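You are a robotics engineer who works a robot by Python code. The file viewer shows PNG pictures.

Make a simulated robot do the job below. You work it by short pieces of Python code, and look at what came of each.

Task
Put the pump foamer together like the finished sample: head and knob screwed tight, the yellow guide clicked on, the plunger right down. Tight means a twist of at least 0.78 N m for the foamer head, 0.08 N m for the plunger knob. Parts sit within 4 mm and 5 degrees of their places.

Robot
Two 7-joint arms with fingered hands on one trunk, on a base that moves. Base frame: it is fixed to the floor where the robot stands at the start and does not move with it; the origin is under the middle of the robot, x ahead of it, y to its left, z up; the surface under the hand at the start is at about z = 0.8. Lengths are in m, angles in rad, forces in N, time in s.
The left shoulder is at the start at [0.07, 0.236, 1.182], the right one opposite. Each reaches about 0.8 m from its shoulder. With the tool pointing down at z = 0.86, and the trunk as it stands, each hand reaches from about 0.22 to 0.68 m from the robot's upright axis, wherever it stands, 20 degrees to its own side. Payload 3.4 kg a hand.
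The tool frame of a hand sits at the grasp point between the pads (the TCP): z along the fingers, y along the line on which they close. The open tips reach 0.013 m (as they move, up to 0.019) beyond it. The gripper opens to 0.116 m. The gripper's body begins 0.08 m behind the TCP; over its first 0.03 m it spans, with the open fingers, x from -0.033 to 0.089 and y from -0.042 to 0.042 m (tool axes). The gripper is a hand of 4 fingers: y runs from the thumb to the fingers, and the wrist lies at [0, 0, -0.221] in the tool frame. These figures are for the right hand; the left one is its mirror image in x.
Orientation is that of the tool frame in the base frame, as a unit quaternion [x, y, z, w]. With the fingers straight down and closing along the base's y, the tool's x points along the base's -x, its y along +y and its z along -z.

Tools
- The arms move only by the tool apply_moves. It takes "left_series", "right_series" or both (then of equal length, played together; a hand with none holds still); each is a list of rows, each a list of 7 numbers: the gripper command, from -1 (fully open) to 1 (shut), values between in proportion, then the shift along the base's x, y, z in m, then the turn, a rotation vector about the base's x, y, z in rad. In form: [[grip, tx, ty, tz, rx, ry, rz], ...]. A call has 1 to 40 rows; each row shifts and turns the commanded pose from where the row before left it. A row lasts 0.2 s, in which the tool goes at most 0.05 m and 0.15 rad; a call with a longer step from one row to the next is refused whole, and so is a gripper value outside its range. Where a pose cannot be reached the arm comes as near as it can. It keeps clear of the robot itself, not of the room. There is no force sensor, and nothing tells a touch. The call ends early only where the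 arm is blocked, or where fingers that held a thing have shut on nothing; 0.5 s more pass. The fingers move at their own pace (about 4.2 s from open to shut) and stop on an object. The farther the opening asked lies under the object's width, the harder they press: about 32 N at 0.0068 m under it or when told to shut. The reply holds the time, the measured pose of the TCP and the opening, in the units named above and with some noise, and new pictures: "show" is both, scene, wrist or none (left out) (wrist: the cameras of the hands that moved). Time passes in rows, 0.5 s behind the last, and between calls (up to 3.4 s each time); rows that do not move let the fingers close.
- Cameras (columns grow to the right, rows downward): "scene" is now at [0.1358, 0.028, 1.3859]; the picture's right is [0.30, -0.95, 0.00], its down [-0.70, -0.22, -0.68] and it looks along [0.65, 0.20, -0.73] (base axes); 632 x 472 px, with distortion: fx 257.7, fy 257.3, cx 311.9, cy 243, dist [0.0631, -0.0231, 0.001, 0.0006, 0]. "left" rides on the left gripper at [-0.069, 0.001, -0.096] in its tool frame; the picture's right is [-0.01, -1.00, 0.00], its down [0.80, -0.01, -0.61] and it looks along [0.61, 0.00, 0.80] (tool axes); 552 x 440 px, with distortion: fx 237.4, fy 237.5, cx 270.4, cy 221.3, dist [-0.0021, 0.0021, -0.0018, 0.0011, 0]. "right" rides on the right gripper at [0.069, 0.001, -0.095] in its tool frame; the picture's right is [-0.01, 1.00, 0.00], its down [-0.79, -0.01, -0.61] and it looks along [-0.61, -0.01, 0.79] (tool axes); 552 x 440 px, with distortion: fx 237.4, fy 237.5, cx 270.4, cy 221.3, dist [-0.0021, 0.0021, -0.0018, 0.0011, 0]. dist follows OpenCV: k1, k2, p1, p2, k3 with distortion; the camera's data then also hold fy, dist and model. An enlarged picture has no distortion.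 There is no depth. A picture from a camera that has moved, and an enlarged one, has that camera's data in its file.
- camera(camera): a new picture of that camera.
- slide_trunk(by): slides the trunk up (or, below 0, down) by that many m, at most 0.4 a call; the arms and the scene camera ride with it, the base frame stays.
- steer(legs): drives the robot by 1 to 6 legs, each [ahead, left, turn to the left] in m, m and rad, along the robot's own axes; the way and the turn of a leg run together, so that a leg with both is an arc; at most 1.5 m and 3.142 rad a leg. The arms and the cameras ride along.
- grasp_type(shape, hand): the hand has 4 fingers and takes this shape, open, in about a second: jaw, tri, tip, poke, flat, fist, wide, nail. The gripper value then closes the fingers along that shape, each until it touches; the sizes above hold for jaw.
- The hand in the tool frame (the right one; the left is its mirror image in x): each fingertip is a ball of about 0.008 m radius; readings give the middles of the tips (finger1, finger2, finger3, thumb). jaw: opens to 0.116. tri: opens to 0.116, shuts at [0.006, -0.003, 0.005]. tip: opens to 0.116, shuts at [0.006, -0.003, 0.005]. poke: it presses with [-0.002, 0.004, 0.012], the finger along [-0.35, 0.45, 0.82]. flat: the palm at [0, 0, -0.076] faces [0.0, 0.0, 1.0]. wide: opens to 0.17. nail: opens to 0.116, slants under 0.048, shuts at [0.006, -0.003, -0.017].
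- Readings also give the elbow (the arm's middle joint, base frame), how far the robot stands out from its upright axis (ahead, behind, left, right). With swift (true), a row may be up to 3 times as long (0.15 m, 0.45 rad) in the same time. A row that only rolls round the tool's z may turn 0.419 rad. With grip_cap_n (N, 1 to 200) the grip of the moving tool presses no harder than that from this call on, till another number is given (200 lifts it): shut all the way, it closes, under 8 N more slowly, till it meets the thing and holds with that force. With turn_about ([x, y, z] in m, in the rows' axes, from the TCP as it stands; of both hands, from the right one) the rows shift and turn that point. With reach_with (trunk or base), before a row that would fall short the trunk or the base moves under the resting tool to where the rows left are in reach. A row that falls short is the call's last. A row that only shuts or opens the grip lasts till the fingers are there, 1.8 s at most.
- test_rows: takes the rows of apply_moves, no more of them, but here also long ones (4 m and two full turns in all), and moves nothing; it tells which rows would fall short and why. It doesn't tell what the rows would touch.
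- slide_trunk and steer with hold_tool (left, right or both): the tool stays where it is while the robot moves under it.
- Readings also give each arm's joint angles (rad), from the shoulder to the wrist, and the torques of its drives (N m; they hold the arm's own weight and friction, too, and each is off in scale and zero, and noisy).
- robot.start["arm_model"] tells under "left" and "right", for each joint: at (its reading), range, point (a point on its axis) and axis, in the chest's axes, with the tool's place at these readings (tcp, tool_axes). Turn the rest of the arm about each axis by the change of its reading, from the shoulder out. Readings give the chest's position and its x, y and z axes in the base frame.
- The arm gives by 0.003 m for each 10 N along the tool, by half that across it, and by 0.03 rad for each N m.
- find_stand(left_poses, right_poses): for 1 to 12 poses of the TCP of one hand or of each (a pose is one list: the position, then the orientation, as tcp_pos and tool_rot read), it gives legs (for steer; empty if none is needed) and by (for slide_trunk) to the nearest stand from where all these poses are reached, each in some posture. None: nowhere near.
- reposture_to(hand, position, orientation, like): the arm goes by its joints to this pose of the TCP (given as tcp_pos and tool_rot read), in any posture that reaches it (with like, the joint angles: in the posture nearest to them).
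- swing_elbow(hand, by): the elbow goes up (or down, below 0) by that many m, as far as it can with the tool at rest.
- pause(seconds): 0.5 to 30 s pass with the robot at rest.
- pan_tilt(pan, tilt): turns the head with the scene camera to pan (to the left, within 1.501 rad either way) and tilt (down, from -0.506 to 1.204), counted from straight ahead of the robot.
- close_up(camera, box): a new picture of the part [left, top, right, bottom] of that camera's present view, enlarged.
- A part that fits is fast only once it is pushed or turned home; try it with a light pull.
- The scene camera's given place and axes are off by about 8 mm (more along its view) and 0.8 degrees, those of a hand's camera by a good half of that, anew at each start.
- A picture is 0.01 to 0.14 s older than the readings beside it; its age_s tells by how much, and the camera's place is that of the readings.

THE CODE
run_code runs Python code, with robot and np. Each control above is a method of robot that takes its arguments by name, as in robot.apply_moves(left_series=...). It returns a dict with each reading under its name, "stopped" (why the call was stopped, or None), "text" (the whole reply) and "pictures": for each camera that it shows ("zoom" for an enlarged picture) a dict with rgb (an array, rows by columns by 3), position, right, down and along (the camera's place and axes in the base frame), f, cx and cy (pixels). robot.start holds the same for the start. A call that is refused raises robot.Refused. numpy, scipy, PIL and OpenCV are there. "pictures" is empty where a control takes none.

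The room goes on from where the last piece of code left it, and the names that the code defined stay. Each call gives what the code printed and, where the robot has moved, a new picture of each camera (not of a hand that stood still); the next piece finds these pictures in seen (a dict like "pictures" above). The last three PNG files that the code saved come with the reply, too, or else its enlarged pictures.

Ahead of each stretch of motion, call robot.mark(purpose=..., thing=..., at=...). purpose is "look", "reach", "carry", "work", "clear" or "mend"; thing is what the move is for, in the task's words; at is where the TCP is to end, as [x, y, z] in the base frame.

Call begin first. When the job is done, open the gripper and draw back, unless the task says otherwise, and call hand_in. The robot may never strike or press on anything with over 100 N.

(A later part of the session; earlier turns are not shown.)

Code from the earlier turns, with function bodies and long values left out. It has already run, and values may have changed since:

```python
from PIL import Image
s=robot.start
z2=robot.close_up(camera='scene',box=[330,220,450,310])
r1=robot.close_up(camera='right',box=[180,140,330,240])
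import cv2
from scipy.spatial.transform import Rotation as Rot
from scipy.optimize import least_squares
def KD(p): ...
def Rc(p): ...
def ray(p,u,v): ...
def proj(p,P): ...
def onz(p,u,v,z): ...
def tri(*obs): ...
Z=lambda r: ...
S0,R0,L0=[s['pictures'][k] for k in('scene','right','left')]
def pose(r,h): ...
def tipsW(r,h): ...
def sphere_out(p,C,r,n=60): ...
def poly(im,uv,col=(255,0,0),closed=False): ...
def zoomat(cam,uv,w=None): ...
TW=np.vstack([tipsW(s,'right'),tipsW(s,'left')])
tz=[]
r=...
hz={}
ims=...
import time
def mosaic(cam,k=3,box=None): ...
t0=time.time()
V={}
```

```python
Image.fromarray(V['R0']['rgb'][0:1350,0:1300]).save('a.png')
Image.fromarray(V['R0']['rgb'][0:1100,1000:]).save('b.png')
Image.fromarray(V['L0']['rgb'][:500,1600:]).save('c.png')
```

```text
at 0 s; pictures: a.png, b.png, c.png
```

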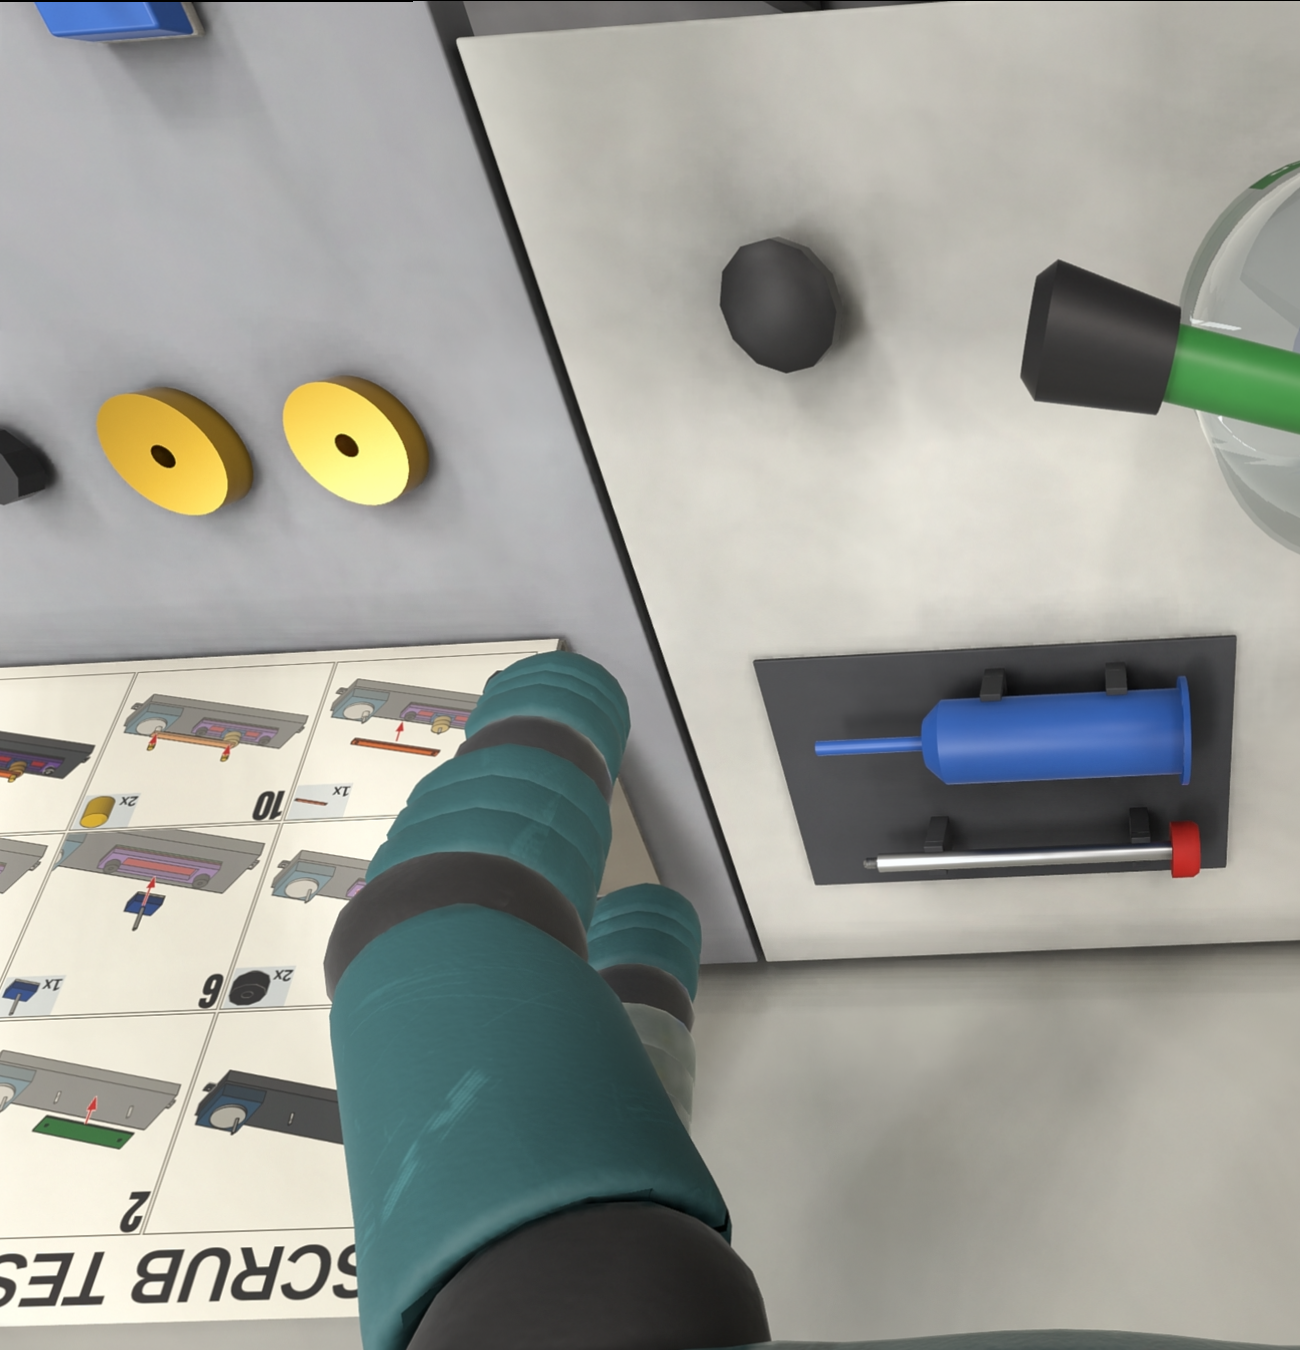

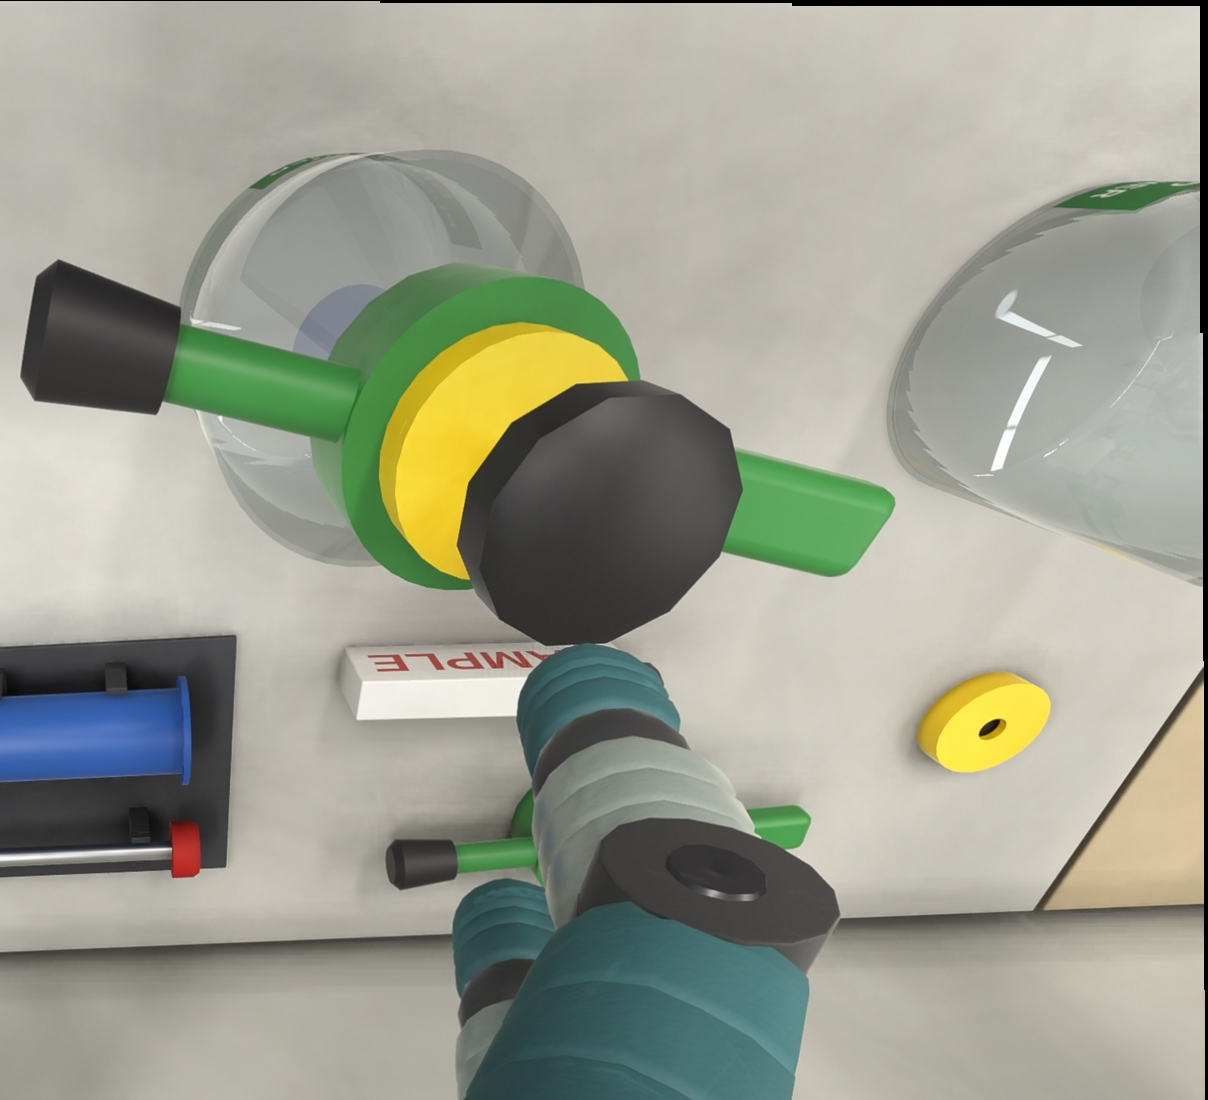

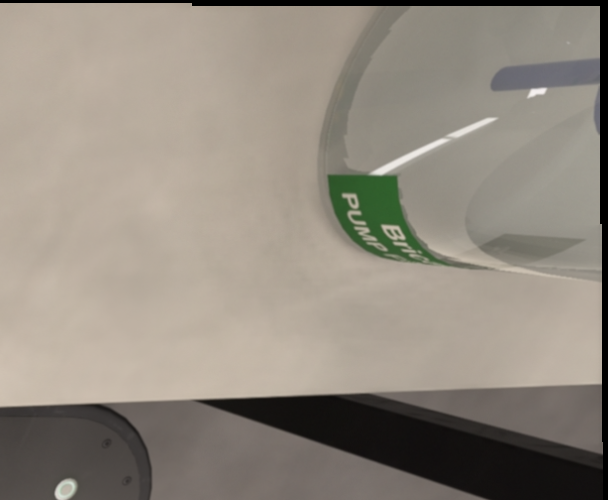

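```python
OBS=[];KN=[]
def add(v,off=(0,0),sig=1.5,**k):
    for n,(a,b) in k.items(): OBS.append((v,n,a+off[0],b+off[1],sig))
add('S0',(0,600),tFL=(510,628),tBL=(862,202),guide=(889.5,312),blT=(833,549),blB=(847,577),wood=(265,908),trayT=(184,801),trayB=(265,842),Lc=(321,549),Tb=(89,489),Tt=(133,457))
add('S0',(0,600),4,stube=(1277,648))
add('S0',(1228,600),tBR=(545,368),tFR=(611,997),mBL=(163,350),mBR=(486,411),mFR=(495,570),d1=(785.5,787),d2=(951,826.5),pBL=(652,626),p1=(976,384),p2=(913,527),p3=(1117,566),p4=(1047,223),p5=(1047,700),rodtip=(441,407),tubetip=(460,491),slT=(81,706),slB=(79,732))
add('R0',tFR=(457,39),tBR=(766,961),tBL=(2033,910),mBL=(1226,867),mBR=(815,885),mFR=(754,661),d1=(346.5,445),d2=(163,456.5),pBL=(560,640),p1=(217,1012),p2=(283,822),p3=(67,830),p4=(145,1234),p5=(135,673),guide=(1992,729),rodtip=(864,863),tubetip=(815,748),blT=(2134,213),blB=(2054,207),slT=(1264,189),slB=(1250,187))
add('L0',tFL=(888,434),wood=(923,755),trayT=(849,771),trayB=(870,716),Lc=(535,414),Tb=(104,443),Tt=(92,365))
add('L0',sig=4,stube=(2094,80))
def tov(v,p,u,w):
    a=V[v]['f']/p['f'];return (u-p['cx'])*a+V[v]['cx'],(w-p['cy'])*a+V[v]['cy']
for i,p,uv in [(0,tz[0],(353,198)),(3,tz[1],(370,207)),(6,tz[2],(483,378)),(5,tz[2],(35,270)),(4,tz[2],(195,188))]:
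    KN.append(('S0',TW[i],*tov('S0',p,*uv),.0012))
KN.append(('S0',TW[7],448,718,.0012))
for i,uv in enumerate([(200,240),(214,195),(311,193),(332,225)]): KN.append(('R0',TW[i],*tov('R0',hz['right'][i],*uv),.0012))
for i,uv in enumerate([(288,195),(282,208),(337,208),(355,188)]): KN.append(('L0',TW[4+i],*tov('L0',hz['left'][i],*uv),.0012))
MOUNT={c:np.zeros(6) for c in('scene','right','left')};DV={};LM={}
def orth(R):
    u,_,vt=np.linalg.svd(R);return u@vt
def corr(p,m=None,dv=None,cam=None):
    m=MOUNT[cam or p['cam']] if m is None else m
    if dv is not None: m=m+dv
    R=orth(Rc(p));q=dict(p);q['position']=p['position']+R@m[:3];R=R@Rot.from_rotvec(m[3:]).as_matrix()
    q['right'],q['down'],q['along']=R.T;return q
def C(v): return corr(V[v],dv=DV.get(v))
def extra(L):
    r=[(L[a][2]-L['tFL'][2])/.0003 for a in('tBL','tBR','tFR')]+[(L[a][2]-L['mBL'][2])/.0003 for a in('mBR','mFR')]+[(L['mBL'][2]-L['tFL'][2]-.002)/.001]
    r+=list((L['tFL']+L['tBR']-L['tFR']-L['tBL'])[:2]/.001)+[(L['tFL']-L['tFR'])@(L['tBR']-L['tFR'])/.0007,(L['tFL'][2]-.8)/.02]
    return r
def BA(verbose=True):
    from collections import Counter
    cnt=Counter(o[1] for o in OBS);names=[n for n in cnt if cnt[n]>1];views=sorted({o[0] for o in OBS});cams=list(MOUNT)
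    for n in names:
        if n not in LM: LM[n]=tri(*[(C(o[0]),o[2],o[3]) for o in OBS if o[1]==n])[0]
    ob=[o for o in OBS if o[1] in names]
    x0=np.concatenate([MOUNT[c] for c in cams]+[DV.get(v,np.zeros(6)) for v in views]+[LM[n] for n in names])
    def un(x):
        k=18+6*len(views)
        return dict(zip(cams,x[:18].reshape(-1,6))),dict(zip(views,x[18:k].reshape(-1,6))),dict(zip(names,x[k:].reshape(-1,3)))
    def f(x):
        M,D,L=un(x);r=[];P={}
        for v in views:
            q=corr(V[v],M[V[v]['cam']],D[v]);P[v]=(q['position'],Rc(q),q['f'],q['cx'],q['cy'])
        for v,n,a,b,sg in ob:
            o,R,F,cx,cy=P[v];Q=(L[n]-o)@R;r+=[(F*Q[0]/Q[2]+cx-a)/sg,(F*Q[1]/Q[2]+cy-b)/sg]
        for v,X,a,b,sg in KN:
            o,R,F,cx,cy=P[v];Q=(X-o)@R;r+=[(Q[0]-(a-cx)/F*Q[2])/sg,(Q[1]-(b-cy)/F*Q[2])/sg]
        for c in cams: r+=list(M[c]/(np.array([.008,.008,.012,.014,.014,.014])*(1 if c=='scene' else .6)))
        for v in views: r+=list(D[v]/(np.array([.0004]*3+[.0012]*3)*V[v].get('loose',1)))
        return np.array(r+extra(L))
    so=least_squares(f,x0,x_scale=.001,loss='soft_l1',f_scale=2)
    M,D,L=un(so.x);MOUNT.update(M);DV.update(D);LM.update(L)
    sd=np.sqrt(np.diag(np.linalg.inv(so.jac.T@so.jac)));Ms,_,Ls=un(sd)
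    res=f(so.x);print('rms',np.sqrt(np.mean(res**2)))
    for i,o in enumerate(ob):
        if np.hypot(*res[2*i:2*i+2])>2.2: print('  big',o[:2],res[2*i:2*i+2])
    for c in cams: print(c,M[c],Ms[c])
    if verbose:
        print('known',res[2*len(ob):2*len(ob)+2*len(KN)].round(1))
        for n in names: print(n,L[n],Ls[n])
BA()
```

```text
rms 0.5964488698313524
  big ('S0', 'Tb') [-5.0739 -0.3577]
  big ('S0', 'Tt') [2.4795 0.1873]
  big ('L0', 'Tb') [ 1.1101 -2.5364]
scene [-0.0065  0.0055  0.0086 -0.0058 -0.002  -0.0065] [0.0016 0.0014 0.001  0.0032 0.0031 0.0021]
right [ 0.0008  0.0025 -0.011   0.007   0.0015 -0.0028] [0.0008 0.0008 0.0011 0.0032 0.003  0.0024]
left [-0.0026  0.0013  0.0043 -0.0022 -0.0049 -0.0015] [0.0011 0.0009 0.001  0.0042 0.0055 0.0037]
known [-0.   0.5  0.4 -0.3 -1.  -0.6  0.4 -0.4 -0.  -0.5 -0.9  0.7 -0.9 -0.7 -0.2  0.4  0.5  0.3  0.7 -0.2 -0.1 -0.4  0.7 -0.2 -0.   0.1  0.1  0.2]
tFL [0.2954 0.5589 0.7996] [0.0014 0.0021 0.0026]
tBL [0.7273 0.5794 0.7996] [0.0029 0.0025 0.0026]
guide [0.599  0.4712 0.8141] [0.0033 0.0038 0.0045]
blT [0.3842 0.3732 0.8461] [0.0015 0.0023 0.0034]
blB [0.3836 0.3731 0.8127] [0.0015 0.0024 0.0037]
wood [0.1299 0.5584 0.7993] [0.0015 0.0026 0.003 ]
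trayT [0.1551 0.5843 0.8602] [0.0013 0.0024 0.0024]
trayB [0.1545 0.5848 0.8021] [0.0015 0.0027 0.003 ]
Lc [0.3028 0.7135 0.8042] [0.0017 0.0038 0.0037]
Tb [0.2907 0.912  0.8028] [0.0023 0.0077 0.0054]
Tt [0.3203 0.8968 0.8068] [0.0023 0.0075 0.0053]
stube [0.4202 0.1049 0.8103] [0.0021 0.0022 0.0038]
tBR [ 0.764  -0.1875  0.7996] [0.0029 0.0022 0.0026]
tFR [ 0.3323 -0.208   0.7996] [0.0015 0.0019 0.0026]
mBL [0.6915 0.0933 0.8017] [0.0027 0.0013 0.0028]
mBR [ 0.7033 -0.1454  0.8017] [0.0029 0.002  0.0028]
mFR [ 0.5645 -0.1519  0.8017] [0.0021 0.0018 0.0028]
d1 [ 0.4613 -0.2982  0.8149] [0.0019 0.0028 0.0034]
d2 [ 0.4654 -0.3782  0.8147] [0.002  0.0033 0.0033]
pBL [ 0.5533 -0.2451  0.8009] [0.0027 0.003  0.0046]
p1 [ 0.6478 -0.3484  0.9617] [0.0032 0.0037 0.0031]
p2 [ 0.6056 -0.3525  0.8836] [0.0029 0.0037 0.0036]
p3 [ 0.6088 -0.452   0.8852] [0.0029 0.0043 0.0033]
p4 [ 0.6934 -0.347   1.036 ] [0.0034 0.0036 0.0024]
p5 [ 0.5653 -0.4543  0.8101] [0.0027 0.0043 0.0038]
rodtip [ 0.6627 -0.1045  0.8369] [0.0057 0.0025 0.0071]
tubetip [ 0.5961 -0.1199  0.8331] [0.0037 0.0022 0.0055]
slT [0.3761 0.0742 0.845 ] [0.0012 0.0008 0.0031]
slB [0.3758 0.0739 0.8125] [0.0012 0.0009 0.0034]
at 0 s; pictures: none, as the robot has not moved
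```

```python
OBS=[o for o in OBS if o[1] not in('Tb',)]
def extra(L):
    r=[(L[a][2]-L['tFL'][2])/.0003 for a in('tBL','tBR','tFR')]+[(L[a][2]-L['mBL'][2])/.0003 for a in('mBR','mFR')]+[(L['mBL'][2]-L['tFL'][2]-.002)/.001]
    r+=list((L['tFL']+L['tBR']-L['tFR']-L['tBL'])[:2]/.001)+[(L['tFL']-L['tFR'])@(L['tBR']-L['tFR'])/.0007,(L['tFL'][2]-.8)/.005]
    return r
BA(False)
def crop(v,ctr,w,h=None,k=3):
    p=C(v) if isinstance(v,str) else v
    if len(ctr)==3: ctr=proj(p,ctr)[0]
    h=h or w;l,t=ctr[0]-w/2,ctr[1]-h/2
    q=dict(p);q['rgb']=cv2.warpAffine(p['rgb'],np.array([[k,0,-k*l],[0,k,-k*t]],float),(int(w*k),int(h*k)),flags=cv2.INTER_CUBIC)
    q['f']=p['f']*k;q['cx']=(p['cx']-l)*k;q['cy']=(p['cy']-t)*k
    if 'fy' in p:q['fy']=p['fy']*k
    return q
def save(p,f): Image.fromarray(p['rgb'] if isinstance(p,dict) else p).save(f)
cA=crop('S0',(810,1030),360);save(cA,'a.png')
cB=crop('S0',(1300,1120),480,k=2.5);save(cB,'b.png')
cC=crop('S0',(1130,910),300,160,k=4);save(cC,'c.png')
```

```text
rms 0.3654943163315767
scene [-0.0076  0.0054  0.0081 -0.0065 -0.0002 -0.0059] [0.0016 0.0013 0.001  0.0031 0.0031 0.0021]
right [ 0.001   0.0025 -0.0107  0.0066  0.     -0.0022] [0.0008 0.0008 0.001  0.0032 0.003  0.0024]
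left [-0.0018  0.0017  0.0041  0.0011 -0.0091 -0.0052] [0.0011 0.0009 0.001  0.0041 0.0054 0.0036]
at 0 s; pictures: a.png, b.png, c.png
```

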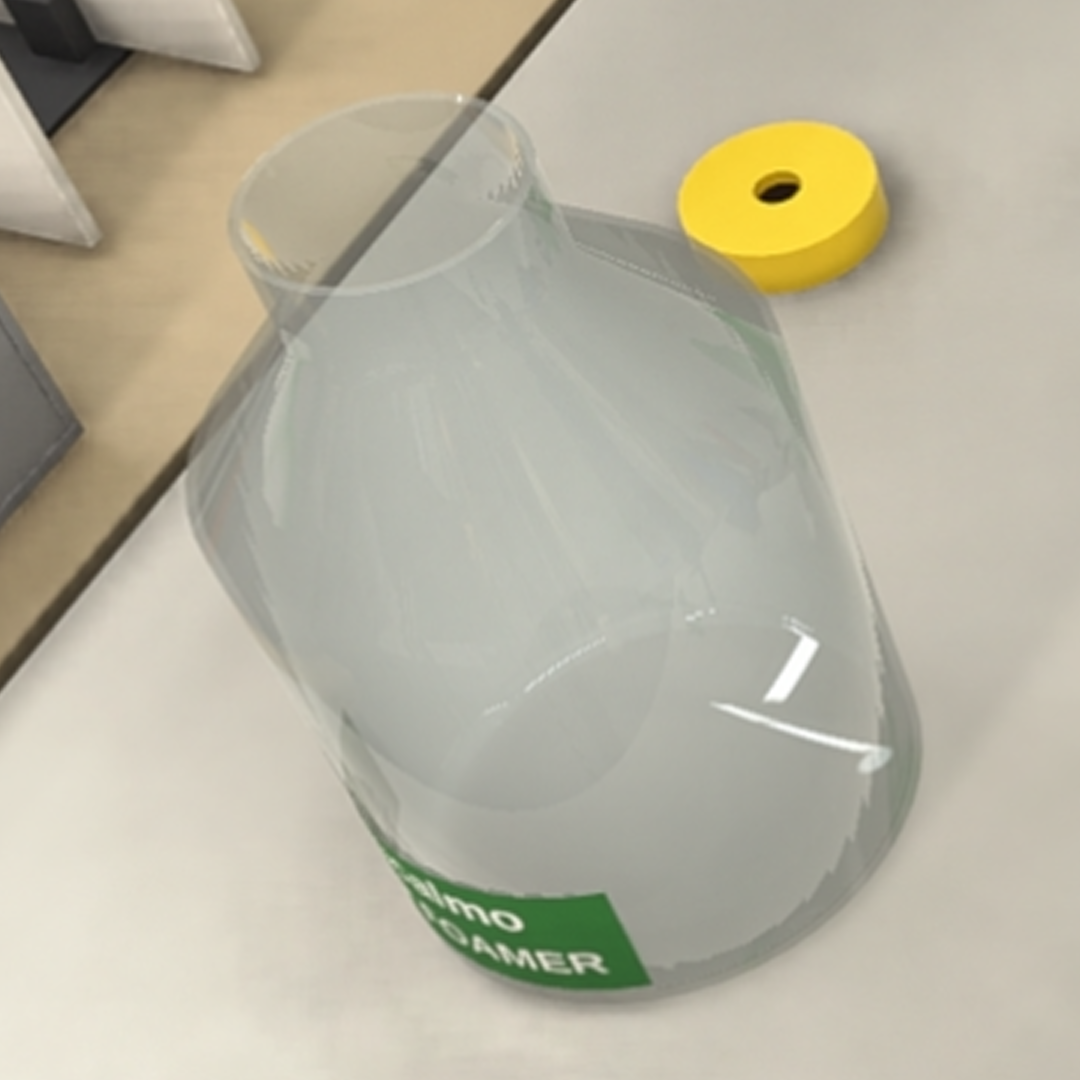

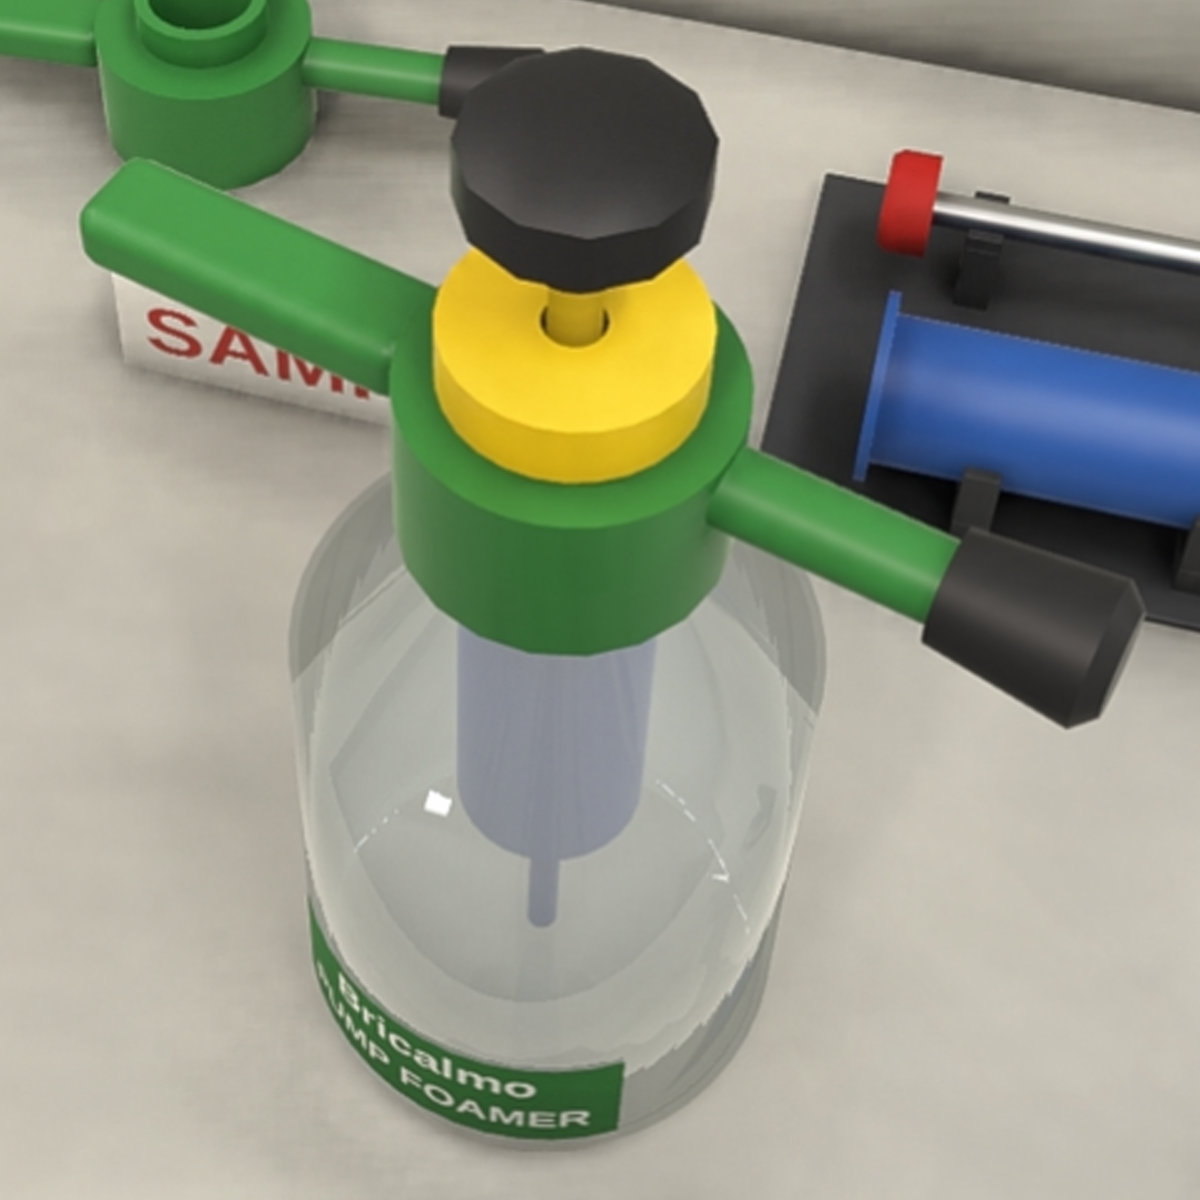

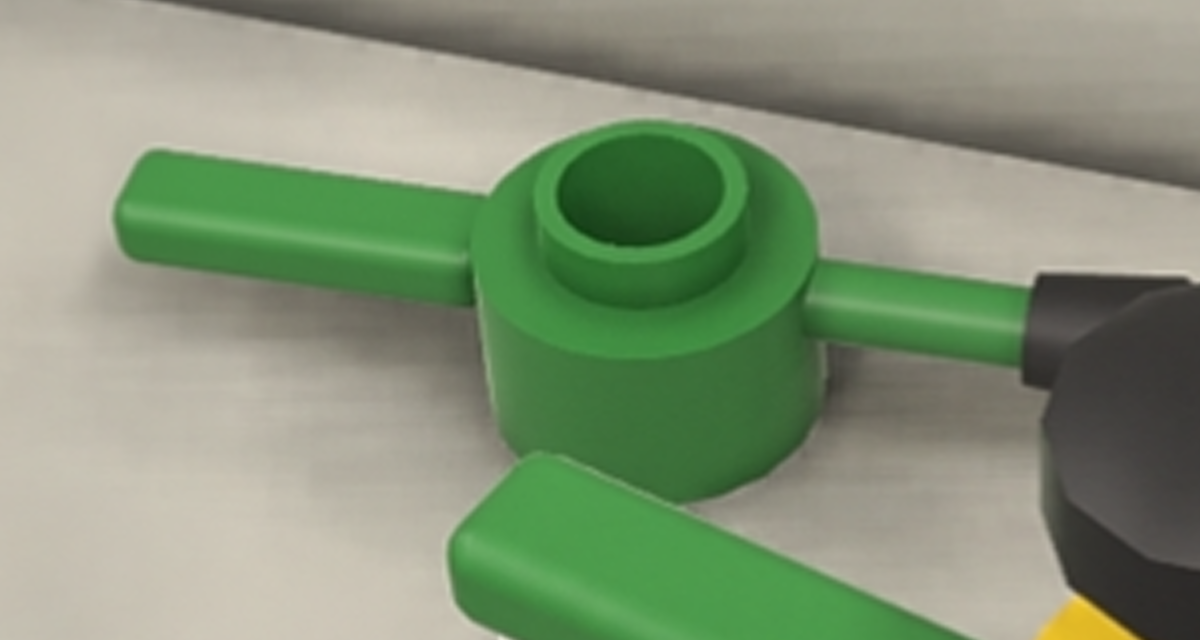

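```python
def circ(c,r,ax=(0,0,1),n=80):
    ax=np.array(ax,float);ax/=np.linalg.norm(ax);a=np.cross(ax,[.9,.1,.2]);a/=np.linalg.norm(a);b=np.cross(ax,a);t=np.linspace(0,2*np.pi,n)
    return np.array(c)+r*(np.outer(np.cos(t),a)+np.outer(np.sin(t),b))
def coax(xy,init,rings,pr=True):
    # rings: (zname or value, rname or value, picture, points)
    ks=list(init);RS=[(z,r,[ray(p,*uv) for uv in pts]) for z,r,p,pts in rings]
    def f(x):
        d=dict(zip(ks,x[2:]));o_=[]
        for z,r,rs in RS:
            z=d.get(z,z);r=d.get(r,r)
            for o,dd in rs:
                P=o+dd*(z-o[2])/dd[2];e=P[:2]-x[:2];n=e/np.linalg.norm(e)
                o_.append((np.linalg.norm(e)-r)/np.hypot(1,n@dd[:2]/dd[2]))
        return np.array(o_)
    so=least_squares(f,list(xy)+[init[k] for k in ks],x_scale=.001)
    d=dict(zip(['x','y']+ks,[round(float(a),4) for a in so.x]))
    if pr: print(d,'rms mm',round(1e3*np.sqrt(np.mean(so.fun**2)),2))
    return d
cR=C('R0');cS=C('S0')
print('bottle');coax((.42,.4),dict(zt=.98,rn=.025,rb=.055),[('zt','rn',cA,[(228,225),(260,160),(330,112),(420,94),(490,105),(535,160),(500,230),(420,281),(340,294),(260,275)]),(.803,'rb',cA,[(500,985),(620,1004),(750,978),(850,915),(905,830),(921,760)]),(.803,'rb',cR,[(1887,410),(1900,460),(1905,340),(1960,265),(2030,215)])])
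print('guide');coax((.6,.47),dict(zt=.815,r=.023,rh=.005),[('zt','r',cA,[(679,200),(720,142),(800,121),(860,138),(877,172),(840,228),(750,256)]),(.8,'r',cA,[(780,292),(840,273),(875,245),(888,210)]),('zt','rh',cA,[(753,191),(780,171),(801,184),(773,203)])])
print('head');coax((.66,.28),dict(zt=.845,r=.033,zc=.857,rc=.02,ri=.015),[('zt','r',cC,[(472,245),(500,310),(560,347),(630,358),(720,342),(790,295),(818,225),(790,170),(510,172)]),(.8,'r',cC,[(500,430),(700,499),(765,478),(808,438)]),('zc','rc',cC,[(535,195),(570,145),(650,121),(720,142),(747,185),(710,243),(635,263),(560,240)]),('zc','ri',cC,[(558,193),(650,134),(724,185),(635,246)])])
print('sample');coax((.42,.1),dict(zb=.96,zt=1.,r=.033,zg=1.02,rg=.024,rh=.005,zk=1.06,rk=.022,zkb=1.04,zgb=1.0),[
 ('zt','r',cB,[(392,400),(430,480),(500,517),(570,528),(650,516),(720,470),(752,390)]),('zb','r',cB,[(407,572),(447,618),(510,648),(585,656),(655,640),(705,605)]),
 ('zg','rg',cB,[(433,325),(470,400),(570,432),(670,405),(716,325)]),('zgb','rg',cB,[(470,448),(570,483),(660,460)]),('zg','rh',cB,[(541,322),(575,348),(609,322)]),
 ('zk','rk',cB,[(451,143),(472,98),(521,62),(585,47),(651,58),(700,93),(719,141),(699,191),(649,226),(585,239),(521,226),(471,191)]),('zkb','rk',cB,[(470,245),(520,280),(583,293),(645,281),(695,247)]),
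 ('zt','r',cR,[(1342,460),(1380,345),(1450,293),(1530,277),(1600,303),(1638,360),(1370,555),(1450,589)]),('zg','rg',cR,[(1395,490),(1440,385),(1540,331),(1605,350),(1420,555)]),
 ('zk','rk',cR,[(1742,489),(1731,429),(1686,397),(1619,397),(1551,427),(1500,480),(1479,543),(1497,603),(1548,642),(1670,611),(1720,553)])])
print('knob');kc=crop('S0',(1641,1362),140,k=5);kr=crop('R0',(780,305),175,k=4)
cc=crop('S0',(1545,1030),340,220,k=4);cr=crop('R0',(1005,775),440,260,k=3)
save(np.hstack([kc['rgb'],kr['rgb']]),'a.png');save(cc,'b.png');save(cr,'c.png')
```

```text
bottle
{'x': 0.4314, 'y': 0.4007, 'zt': 0.9906, 'rn': 0.0256, 'rb': 0.0538} rms mm 0.44
guide
{'x': 0.6, 'y': 0.4721, 'zt': 0.8134, 'r': 0.025, 'rh': 0.006} rms mm 0.16
head
{'x': 0.6583, 'y': 0.2827, 'zt': 0.8402, 'r': 0.0327, 'zc': 0.8519, 'rc': 0.0197, 'ri': 0.0155} rms mm 0.19
sample
{'x': 0.4222, 'y': 0.1047, 'zb': 0.9721, 'zt': 1.0118, 'r': 0.0331, 'zg': 1.0289, 'rg': 0.025, 'rh': 0.006, 'zk': 1.0746, 'rk': 0.0219, 'zkb': 1.0233, 'zgb': 1.0149} rms mm 1.77
knob
at 0 s; pictures: a.png, b.png, c.png
```

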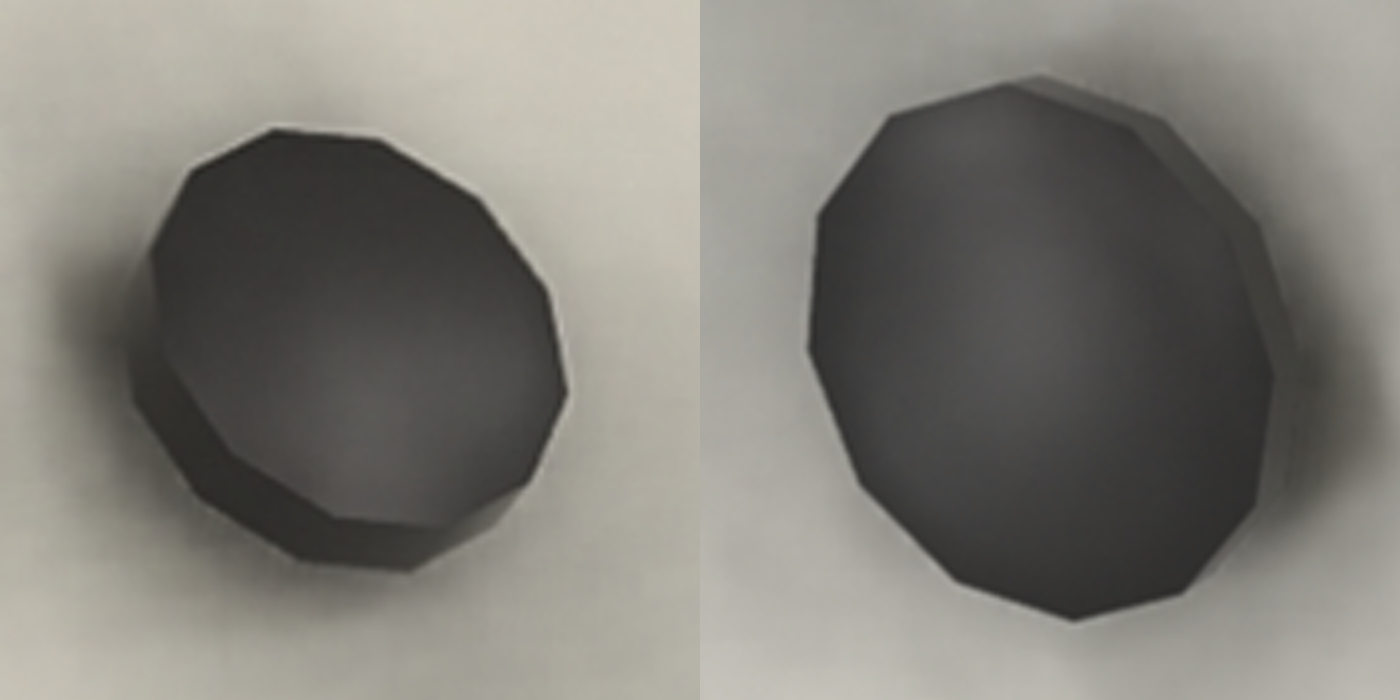

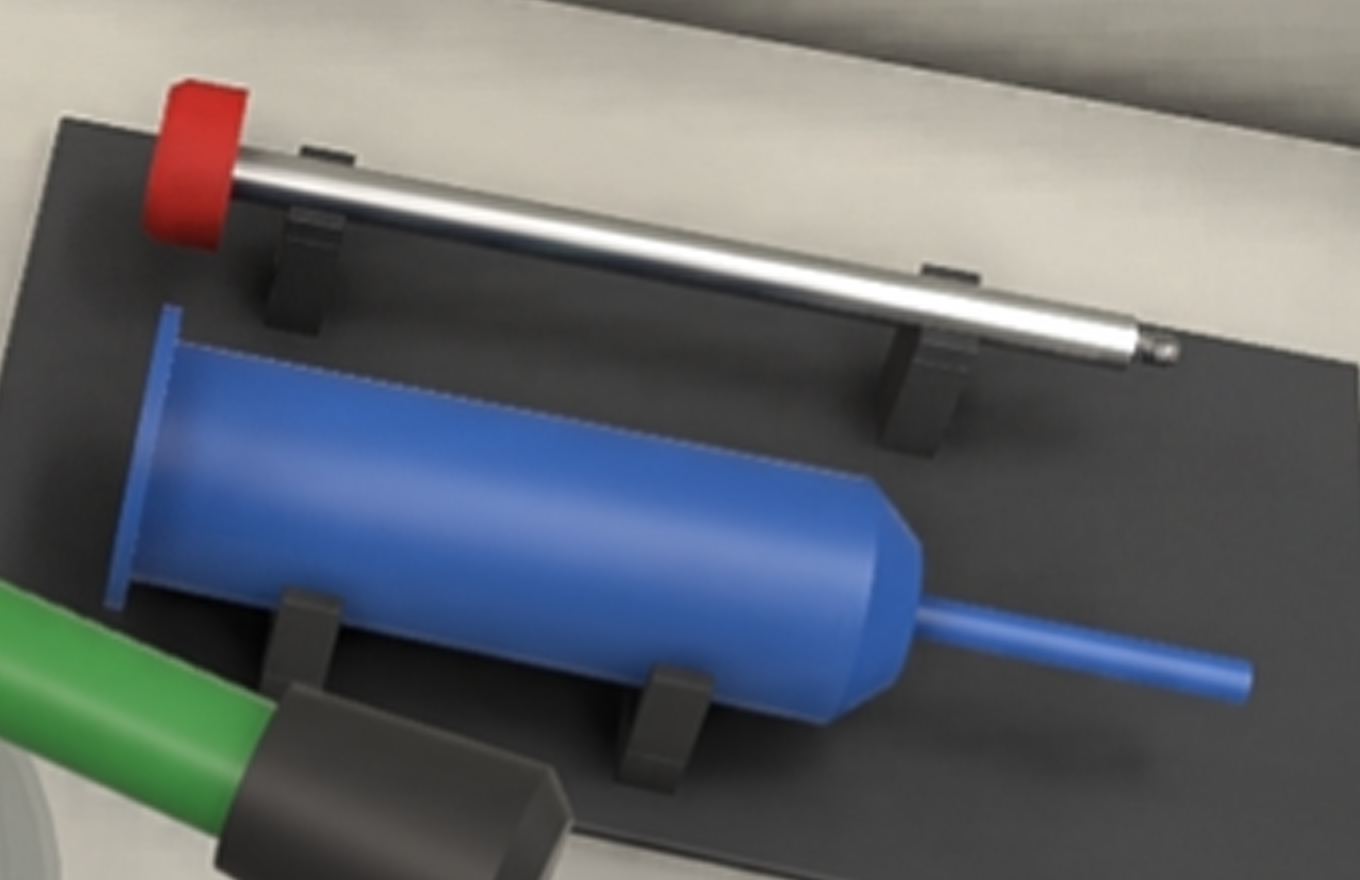

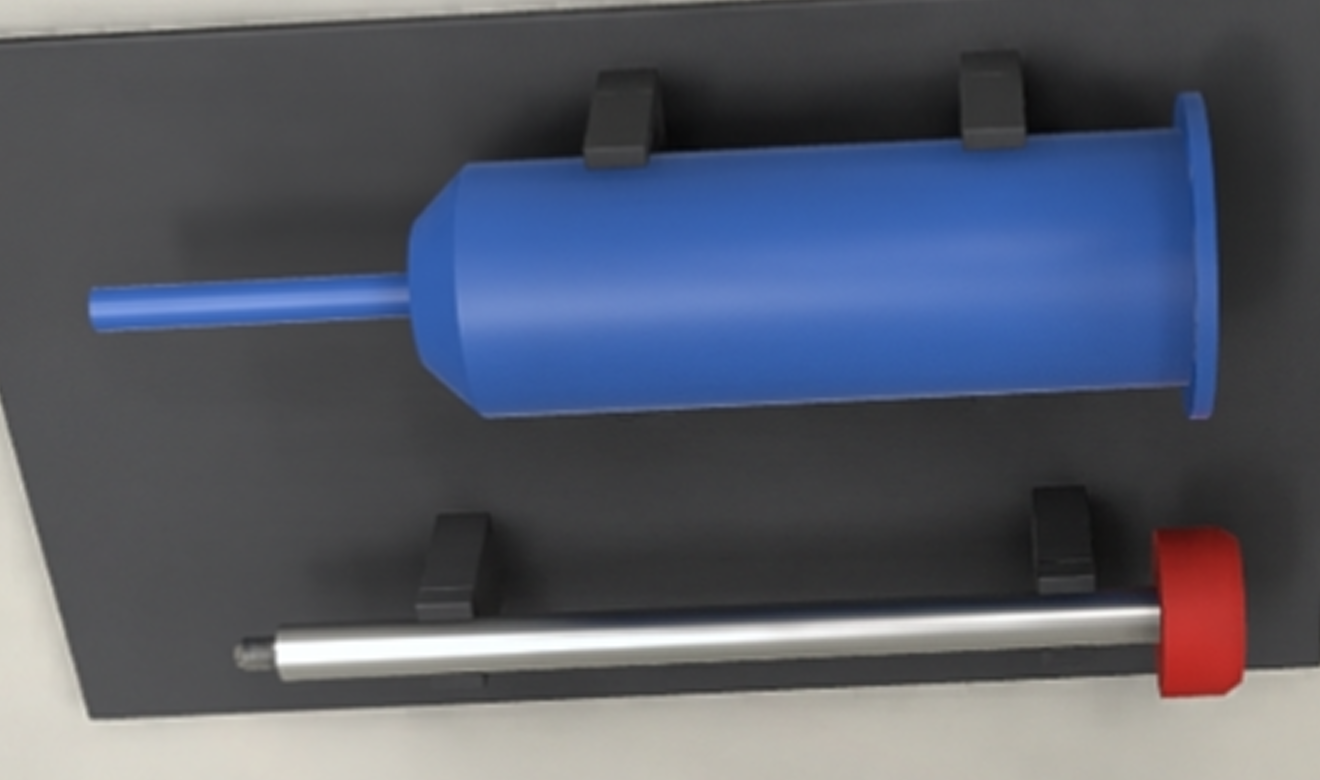

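```python
print('knob');coax((.417,-.108),dict(zt=.816,r=.022),[('zt','r',kc,[(275,128),(381,139),(480,199),(548,291),(568,394),(528,484),(443,528),(333,516),(228,453),(160,352),(150,252),(191,171)]),(.8,'r',kc,[(134,405),(197,496),(302,561),(411,573)]),
 ('zt','r',kr,[(307,85),(190,117),(118,215),(108,349),(160,484),(256,581),(374,621),(484,594),(557,503),(574,374),(530,238),(430,127)]),(.8,'r',kr,[(341,75),(463,117),(560,226)])])
print(coax((.4222,.1047),dict(zk=1.0746,zkb=1.058,rk=.022),[('zk','rk',cB,[(451,143),(472,98),(521,62),(585,47),(651,58),(700,93),(719,141),(699,191),(649,226),(585,239),(521,226),(471,191)]),('zkb','rk',cB,[(470,245),(520,280),(583,293),(645,281),(695,247)]),('zk','rk',cR,[(1742,489),(1731,429),(1686,397),(1619,397),(1551,427),(1500,480),(1479,543),(1497,603),(1548,642),(1670,611),(1720,553)])],False))
for z in(.83,.835,.84):
  print(z)
  for n,a,b in [('tubetip',(1248,681),(92,309)),('cone',(845,600),(476,291)),('flange top',(135,457),(1204,255)),('rodtip',(1180,350),(236,655)),('rodsh',(1134,343),(279,654)),('pist top',(232,170),(1159,613)),('pist bot',(157,160),(1242,611))]:
    print(' ',n,onz(cc,*a,z),onz(cr,*b,z))
def diam(p,a,b,P): return np.arccos(ray(p,*a)[1]@ray(p,*b)[1])*np.linalg.norm(np.array(P)-p['position'])
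print('body',diam(cr,(800,148),(808,403),(.59,0,.835)),'flange',diam(cr,(1190,92),(1202,418),(.59,.06,.835)),'rod',diam(cr,(700,611),(702,664),(.66,-.02,.835)),'pist',diam(cr,(1180,528),(1186,697),(.655,.06,.835)),'thread',diam(cr,(260,637),(261,671),(.66,-.1,.835)))
print('saddles',[onz(cr,*uv,.802) for uv in[(465,514),(1060,487),(630,70),(992,52)]],[onz(cc,*uv,.802) for uv in[(292,331),(908,453),(645,790)]])
AM=s['arm_model']
def fk(h,q,full=False):
    m=AM[h];R=np.eye(3);t=np.zeros(3);pts=[];axs=[]
    for i in range(7):
        p=R@np.array(m['point'][i])+t;a=R@np.array(m['axis'][i]);a/=np.linalg.norm(a);pts.append(p);axs.append(a)
        Ri=cv2.Rodrigues(a*(q[i]-m['at'][i]))[0];R=Ri@R;t=Ri@(t-p)+p
    P=R@np.array(m['tcp'])+t;T=R@np.array(m['tool_axes']).T
    return (P,T,np.array(pts),np.array(axs)) if full else (P,T)
print(fk('right',np.zeros(7),True));print(fk('left',np.zeros(7),True))
```

```text
knob
{'x': 0.4137, 'y': -0.1054, 'zt': 0.82, 'r': 0.0219} rms mm 1.17
{'x': 0.4222, 'y': 0.1046, 'zk': 1.0747, 'zkb': 1.0619, 'rk': 0.0217}
0.83
  tubetip [ 0.5985 -0.1206  0.83  ] [ 0.5979 -0.121   0.83  ]
  cone [ 0.5953 -0.0565  0.83  ] [ 0.5949 -0.0575  0.83  ]
  flange top [0.5894 0.0614 0.83  ] [0.5891 0.0614 0.83  ]
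  rodtip [ 0.6685 -0.1074  0.83  ] [ 0.6679 -0.1074  0.83  ]
  rodsh [ 0.6677 -0.0997  0.83  ] [ 0.6678 -0.0997  0.83  ]
  pist top [0.6604 0.058  0.83  ] [0.6597 0.0576 0.83  ]
  pist bot [0.6587 0.0715 0.83  ] [0.6594 0.0723 0.83  ]
0.835
  tubetip [ 0.5943 -0.1192  0.835 ] [ 0.5952 -0.1194  0.835 ]
  cone [ 0.5911 -0.0557  0.835 ] [ 0.5923 -0.0566  0.835 ]
  flange top [0.5852 0.0612 0.835 ] [0.5865 0.0608 0.835 ]
  rodtip [ 0.6636 -0.1061  0.835 ] [ 0.6644 -0.106   0.835 ]
  rodsh [ 0.6628 -0.0984  0.835 ] [ 0.6642 -0.0983  0.835 ]
  pist top [0.6556 0.0578 0.835 ] [0.6563 0.0571 0.835 ]
  pist bot [0.6539 0.0711 0.835 ] [0.6559 0.0716 0.835 ]
0.84
  tubetip [ 0.5901 -0.1177  0.84  ] [ 0.5924 -0.1178  0.84  ]
  cone [ 0.5869 -0.0549  0.84  ] [ 0.5896 -0.0558  0.84  ]
  flange top [0.5811 0.0609 0.84  ] [0.5839 0.0602 0.84  ]
  rodtip [ 0.6587 -0.1048  0.84  ] [ 0.6608 -0.1045  0.84  ]
  rodsh [ 0.658  -0.0972  0.84  ] [ 0.6606 -0.097   0.84  ]
  pist top [0.6508 0.0576 0.84  ] [0.6528 0.0565 0.84  ]
  pist bot [0.6491 0.0708 0.84  ] [0.6525 0.0709 0.84  ]
body 0.04062295689403668 flange 0.051838370160165105 rod 0.009331279765366875 pist 0.029543977654121815 thread 0.005990864533224762
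saddles [array([ 0.6562, -0.0686,  0.802 ]), array([0.651 , 0.0411, 0.802 ]), array([ 0.5689, -0.0327,  0.802 ]), array([0.5661, 0.0274, 0.802 ])] [array([0.6507, 0.0412, 0.802 ]), array([ 0.6558, -0.0691,  0.802 ]), array([ 0.5683, -0.0329,  0.802 ])]
(array([ 0.0691, -0.2369, -0.7985]), array([[-0.0001,  1.    ,  0.0021],
       [ 1.    ,  0.0001,  0.0015],
       [ 0.0015,  0.0021, -1.    ]]), array([[ 0.0674, -0.1711,  0.    ],
       [ 0.0674, -0.238 , -0.0001],
       [ 0.0675, -0.2378, -0.0822],
       [ 0.0967, -0.2376, -0.2735],
       [ 0.0682, -0.2374, -0.3707],
       [ 0.0686, -0.2372, -0.5771],
       [ 0.0687, -0.2371, -0.6321]]), array([[ 0.    , -1.    , -0.0016],
       [-1.    ,  0.    , -0.0022],
       [ 0.0022,  0.0016, -1.    ],
       [ 0.0001, -1.    , -0.0015],
       [ 0.0022,  0.0015, -1.    ],
       [ 0.0001, -1.    , -0.0015],
       [ 0.0021,  0.0015, -1.    ]]))
(array([ 0.0692,  0.2355, -0.7978]), array([[-0.0001,  1.    ,  0.0022],
       [ 1.    ,  0.    ,  0.0016],
       [ 0.0016,  0.0022, -1.    ]]), array([[ 0.0674,  0.1673,  0.0005],
       [ 0.0674,  0.2342,  0.0006],
       [ 0.0677,  0.2344, -0.0814],
       [ 0.0967,  0.2347, -0.2728],
       [ 0.0683,  0.2348, -0.3701],
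       [ 0.0688,  0.2352, -0.5764],
       [ 0.0689,  0.2352, -0.6314]]), array([[ 0.    , -1.    , -0.0016],
       [ 1.    , -0.    ,  0.0022],
       [-0.0022, -0.0016,  1.    ],
       [ 0.0001, -1.    , -0.0016],
       [-0.0023, -0.0016,  1.    ],
       [ 0.0001, -1.    , -0.0015],
       [-0.0022, -0.0016,  1.    ]]))
at 0 s; pictures: none, as the robot has not moved
```

```python
coax((.417,-.108),dict(zt=.825,r=.022,zb=.81),[('zt','r',kc,[(275,128),(381,139),(480,199),(548,291),(568,394),(528,484),(443,528),(333,516),(228,453),(160,352),(150,252),(191,171)]),('zb','r',kc,[(134,405),(197,496),(302,561),(411,573)]),
 ('zt','r',kr,[(307,85),(190,117),(118,215),(108,349),(160,484),(256,581),(374,621),(484,594),(557,503),(574,374),(530,238),(430,127)]),('zb','r',kr,[(341,75),(463,117),(560,226)])])
print('feet',onz(cS,783,1672,0),onz(cS,920,1535,0),'leg tops',onz(cS,415,1393,.6),onz(cS,415,1393,.75))
print('sample nozzle',tri((cB,1105,655),(cR,1033,332)),'handle',tri((cB,105,195),(cR,1868,532)))
print('head nozzle',onz(cR,1393,864,.831),onz(cC,1030,328,.831),onz(cR,1457,857,.831),'handle',onz(cC,135,180,.838),onz(cR,1803,832,.838))
def Rdown(az):  # tool down, tool x at azimuth az (deg)
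    a=np.radians(az);x=np.array([np.cos(a),np.sin(a),0]);z=np.array([0,0,-1.]);return np.array([x,np.cross(z,x),z]).T
def Rhor(az,up=1):
    a=np.radians(az);z=np.array([np.cos(a),np.sin(a),0]);x=np.array([0,0,1.*up]);return np.array([x,np.cross(z,x),z]).T
def PQ(p,R): return [float(a) for a in list(p)+list(Rot.from_matrix(R).as_quat())]
B=np.array([.4314,.4007])
RP=[PQ((.59,.027,.835),Rdown(92.7)),PQ((*B,1.18),Rhor(50)),PQ((*B,1.025),Rhor(50)),PQ((*B,.875),Rhor(50)),PQ((.666,-.069,.835),Rdown(-87.3)),PQ((.414,-.105,.822),Rdown(180)),PQ((*B,1.13),Rdown(180))]
LP=[PQ((.658,.283,.83),Rdown(90)),PQ((*B,1.0),Rdown(90)),PQ((.6,.472,.814),Rdown(90)),PQ((*B,1.13),Rdown(90)),PQ((*B,1.06),Rhor(-70,-1))]
print(robot.find_stand(left_poses=LP,right_poses=RP)['text'])
print(robot.find_stand(left_poses=LP,right_poses=RP[:-1])['text'])
t=robot.test_rows(right_series=[[0,.1,0,-.15,0,0,-1.52],[0,0,0,-.1,0,0,0]]);print(t)
t=robot.test_rows(right_series=[[0,.145,0.016,-.15,0,0,-1.52],[0,0,0,-.155,0,0,0]]);print(t)
```

```text
{'x': 0.412, 'y': -0.104, 'zt': 0.8242, 'r': 0.0221, 'zb': 0.8112} rms mm 0.13
feet [0.1693 0.5823 0.    ] [0.3379 0.5066 0.    ] leg tops [0.2211 0.7048 0.6   ] [0.2045 0.5755 0.75  ]
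sample nozzle (array([0.4   , 0.0023, 1.0022]), [0.0012, 0.0012]) handle (array([0.4441, 0.2062, 1.0057]), [0.0005, 0.0005])
head nozzle [0.6693 0.1769 0.831 ] [0.6659 0.2085 0.831 ] [0.6649 0.2101 0.831 ] handle [0.6451 0.3832 0.838 ] [0.6452 0.3809 0.838 ]
legs: None
by: None
legs: [[0.075, 0.225, 0.0]]
by: -0.1
{'stopped': None, 'text': 'every row is in reach\nright fingertips at the last pose, as now bent (base frame): [[0.61, 0.032, 0.886], [0.612, -0.006, 0.886], [0.48, -0.013, 0.886], [0.478, 0.025, 0.886]]', 'every row is in reach': '', 'right fingertips at the last pose, as now bent (base frame)': [[0.61, 0.032, 0.886], [0.612, -0.006, 0.886], [0.48, -0.013, 0.886], [0.478, 0.025, 0.886]], 'pictures': {}}
{'stopped': None, 'text': 'right hand would fall short: row 1, 2 (row 1: joint 2 at its end (1 is at the shoulder); short by 0.004 m and 0.017 rad; no clear posture reaches the last pose from here; it does with the base 0.1 m ahead and 0.0 to the left; it does with the tool turned by [0.384, -0.349, 0.0] rad about the base axes; with reach_with the robot looks for a place from which the rows are in reach)\nright fingertips at the last pose, as now bent (base frame): [[0.655, 0.048, 0.831], [0.657, 0.01, 0.831], [0.525, 0.003, 0.831], [0.523, 0.041, 0.831]]', 'right hand would fall short': 'row 1, 2 (row 1: joint 2 at its end (1 is at the shoulder); short by 0.004 m and 0.017 rad; no clear posture reaches the last pose from here; it does with the base 0.1 m ahead and 0.0 to the left; it does with the tool turned by [0.384, -0.349, 0.0] rad about the base axes; with reach_with the robot looks for a place from which the rows are in reach)', 'right fingertips at the last pose, as now bent (base frame)': [[0.655, 0.048, 0.831], [0.657, 0.01, 0.831], [0.525, 0.003, 0.831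], [0.523, 0.041, 0.831]], 'pictures': {}}
at 0 s; pictures: scene
```

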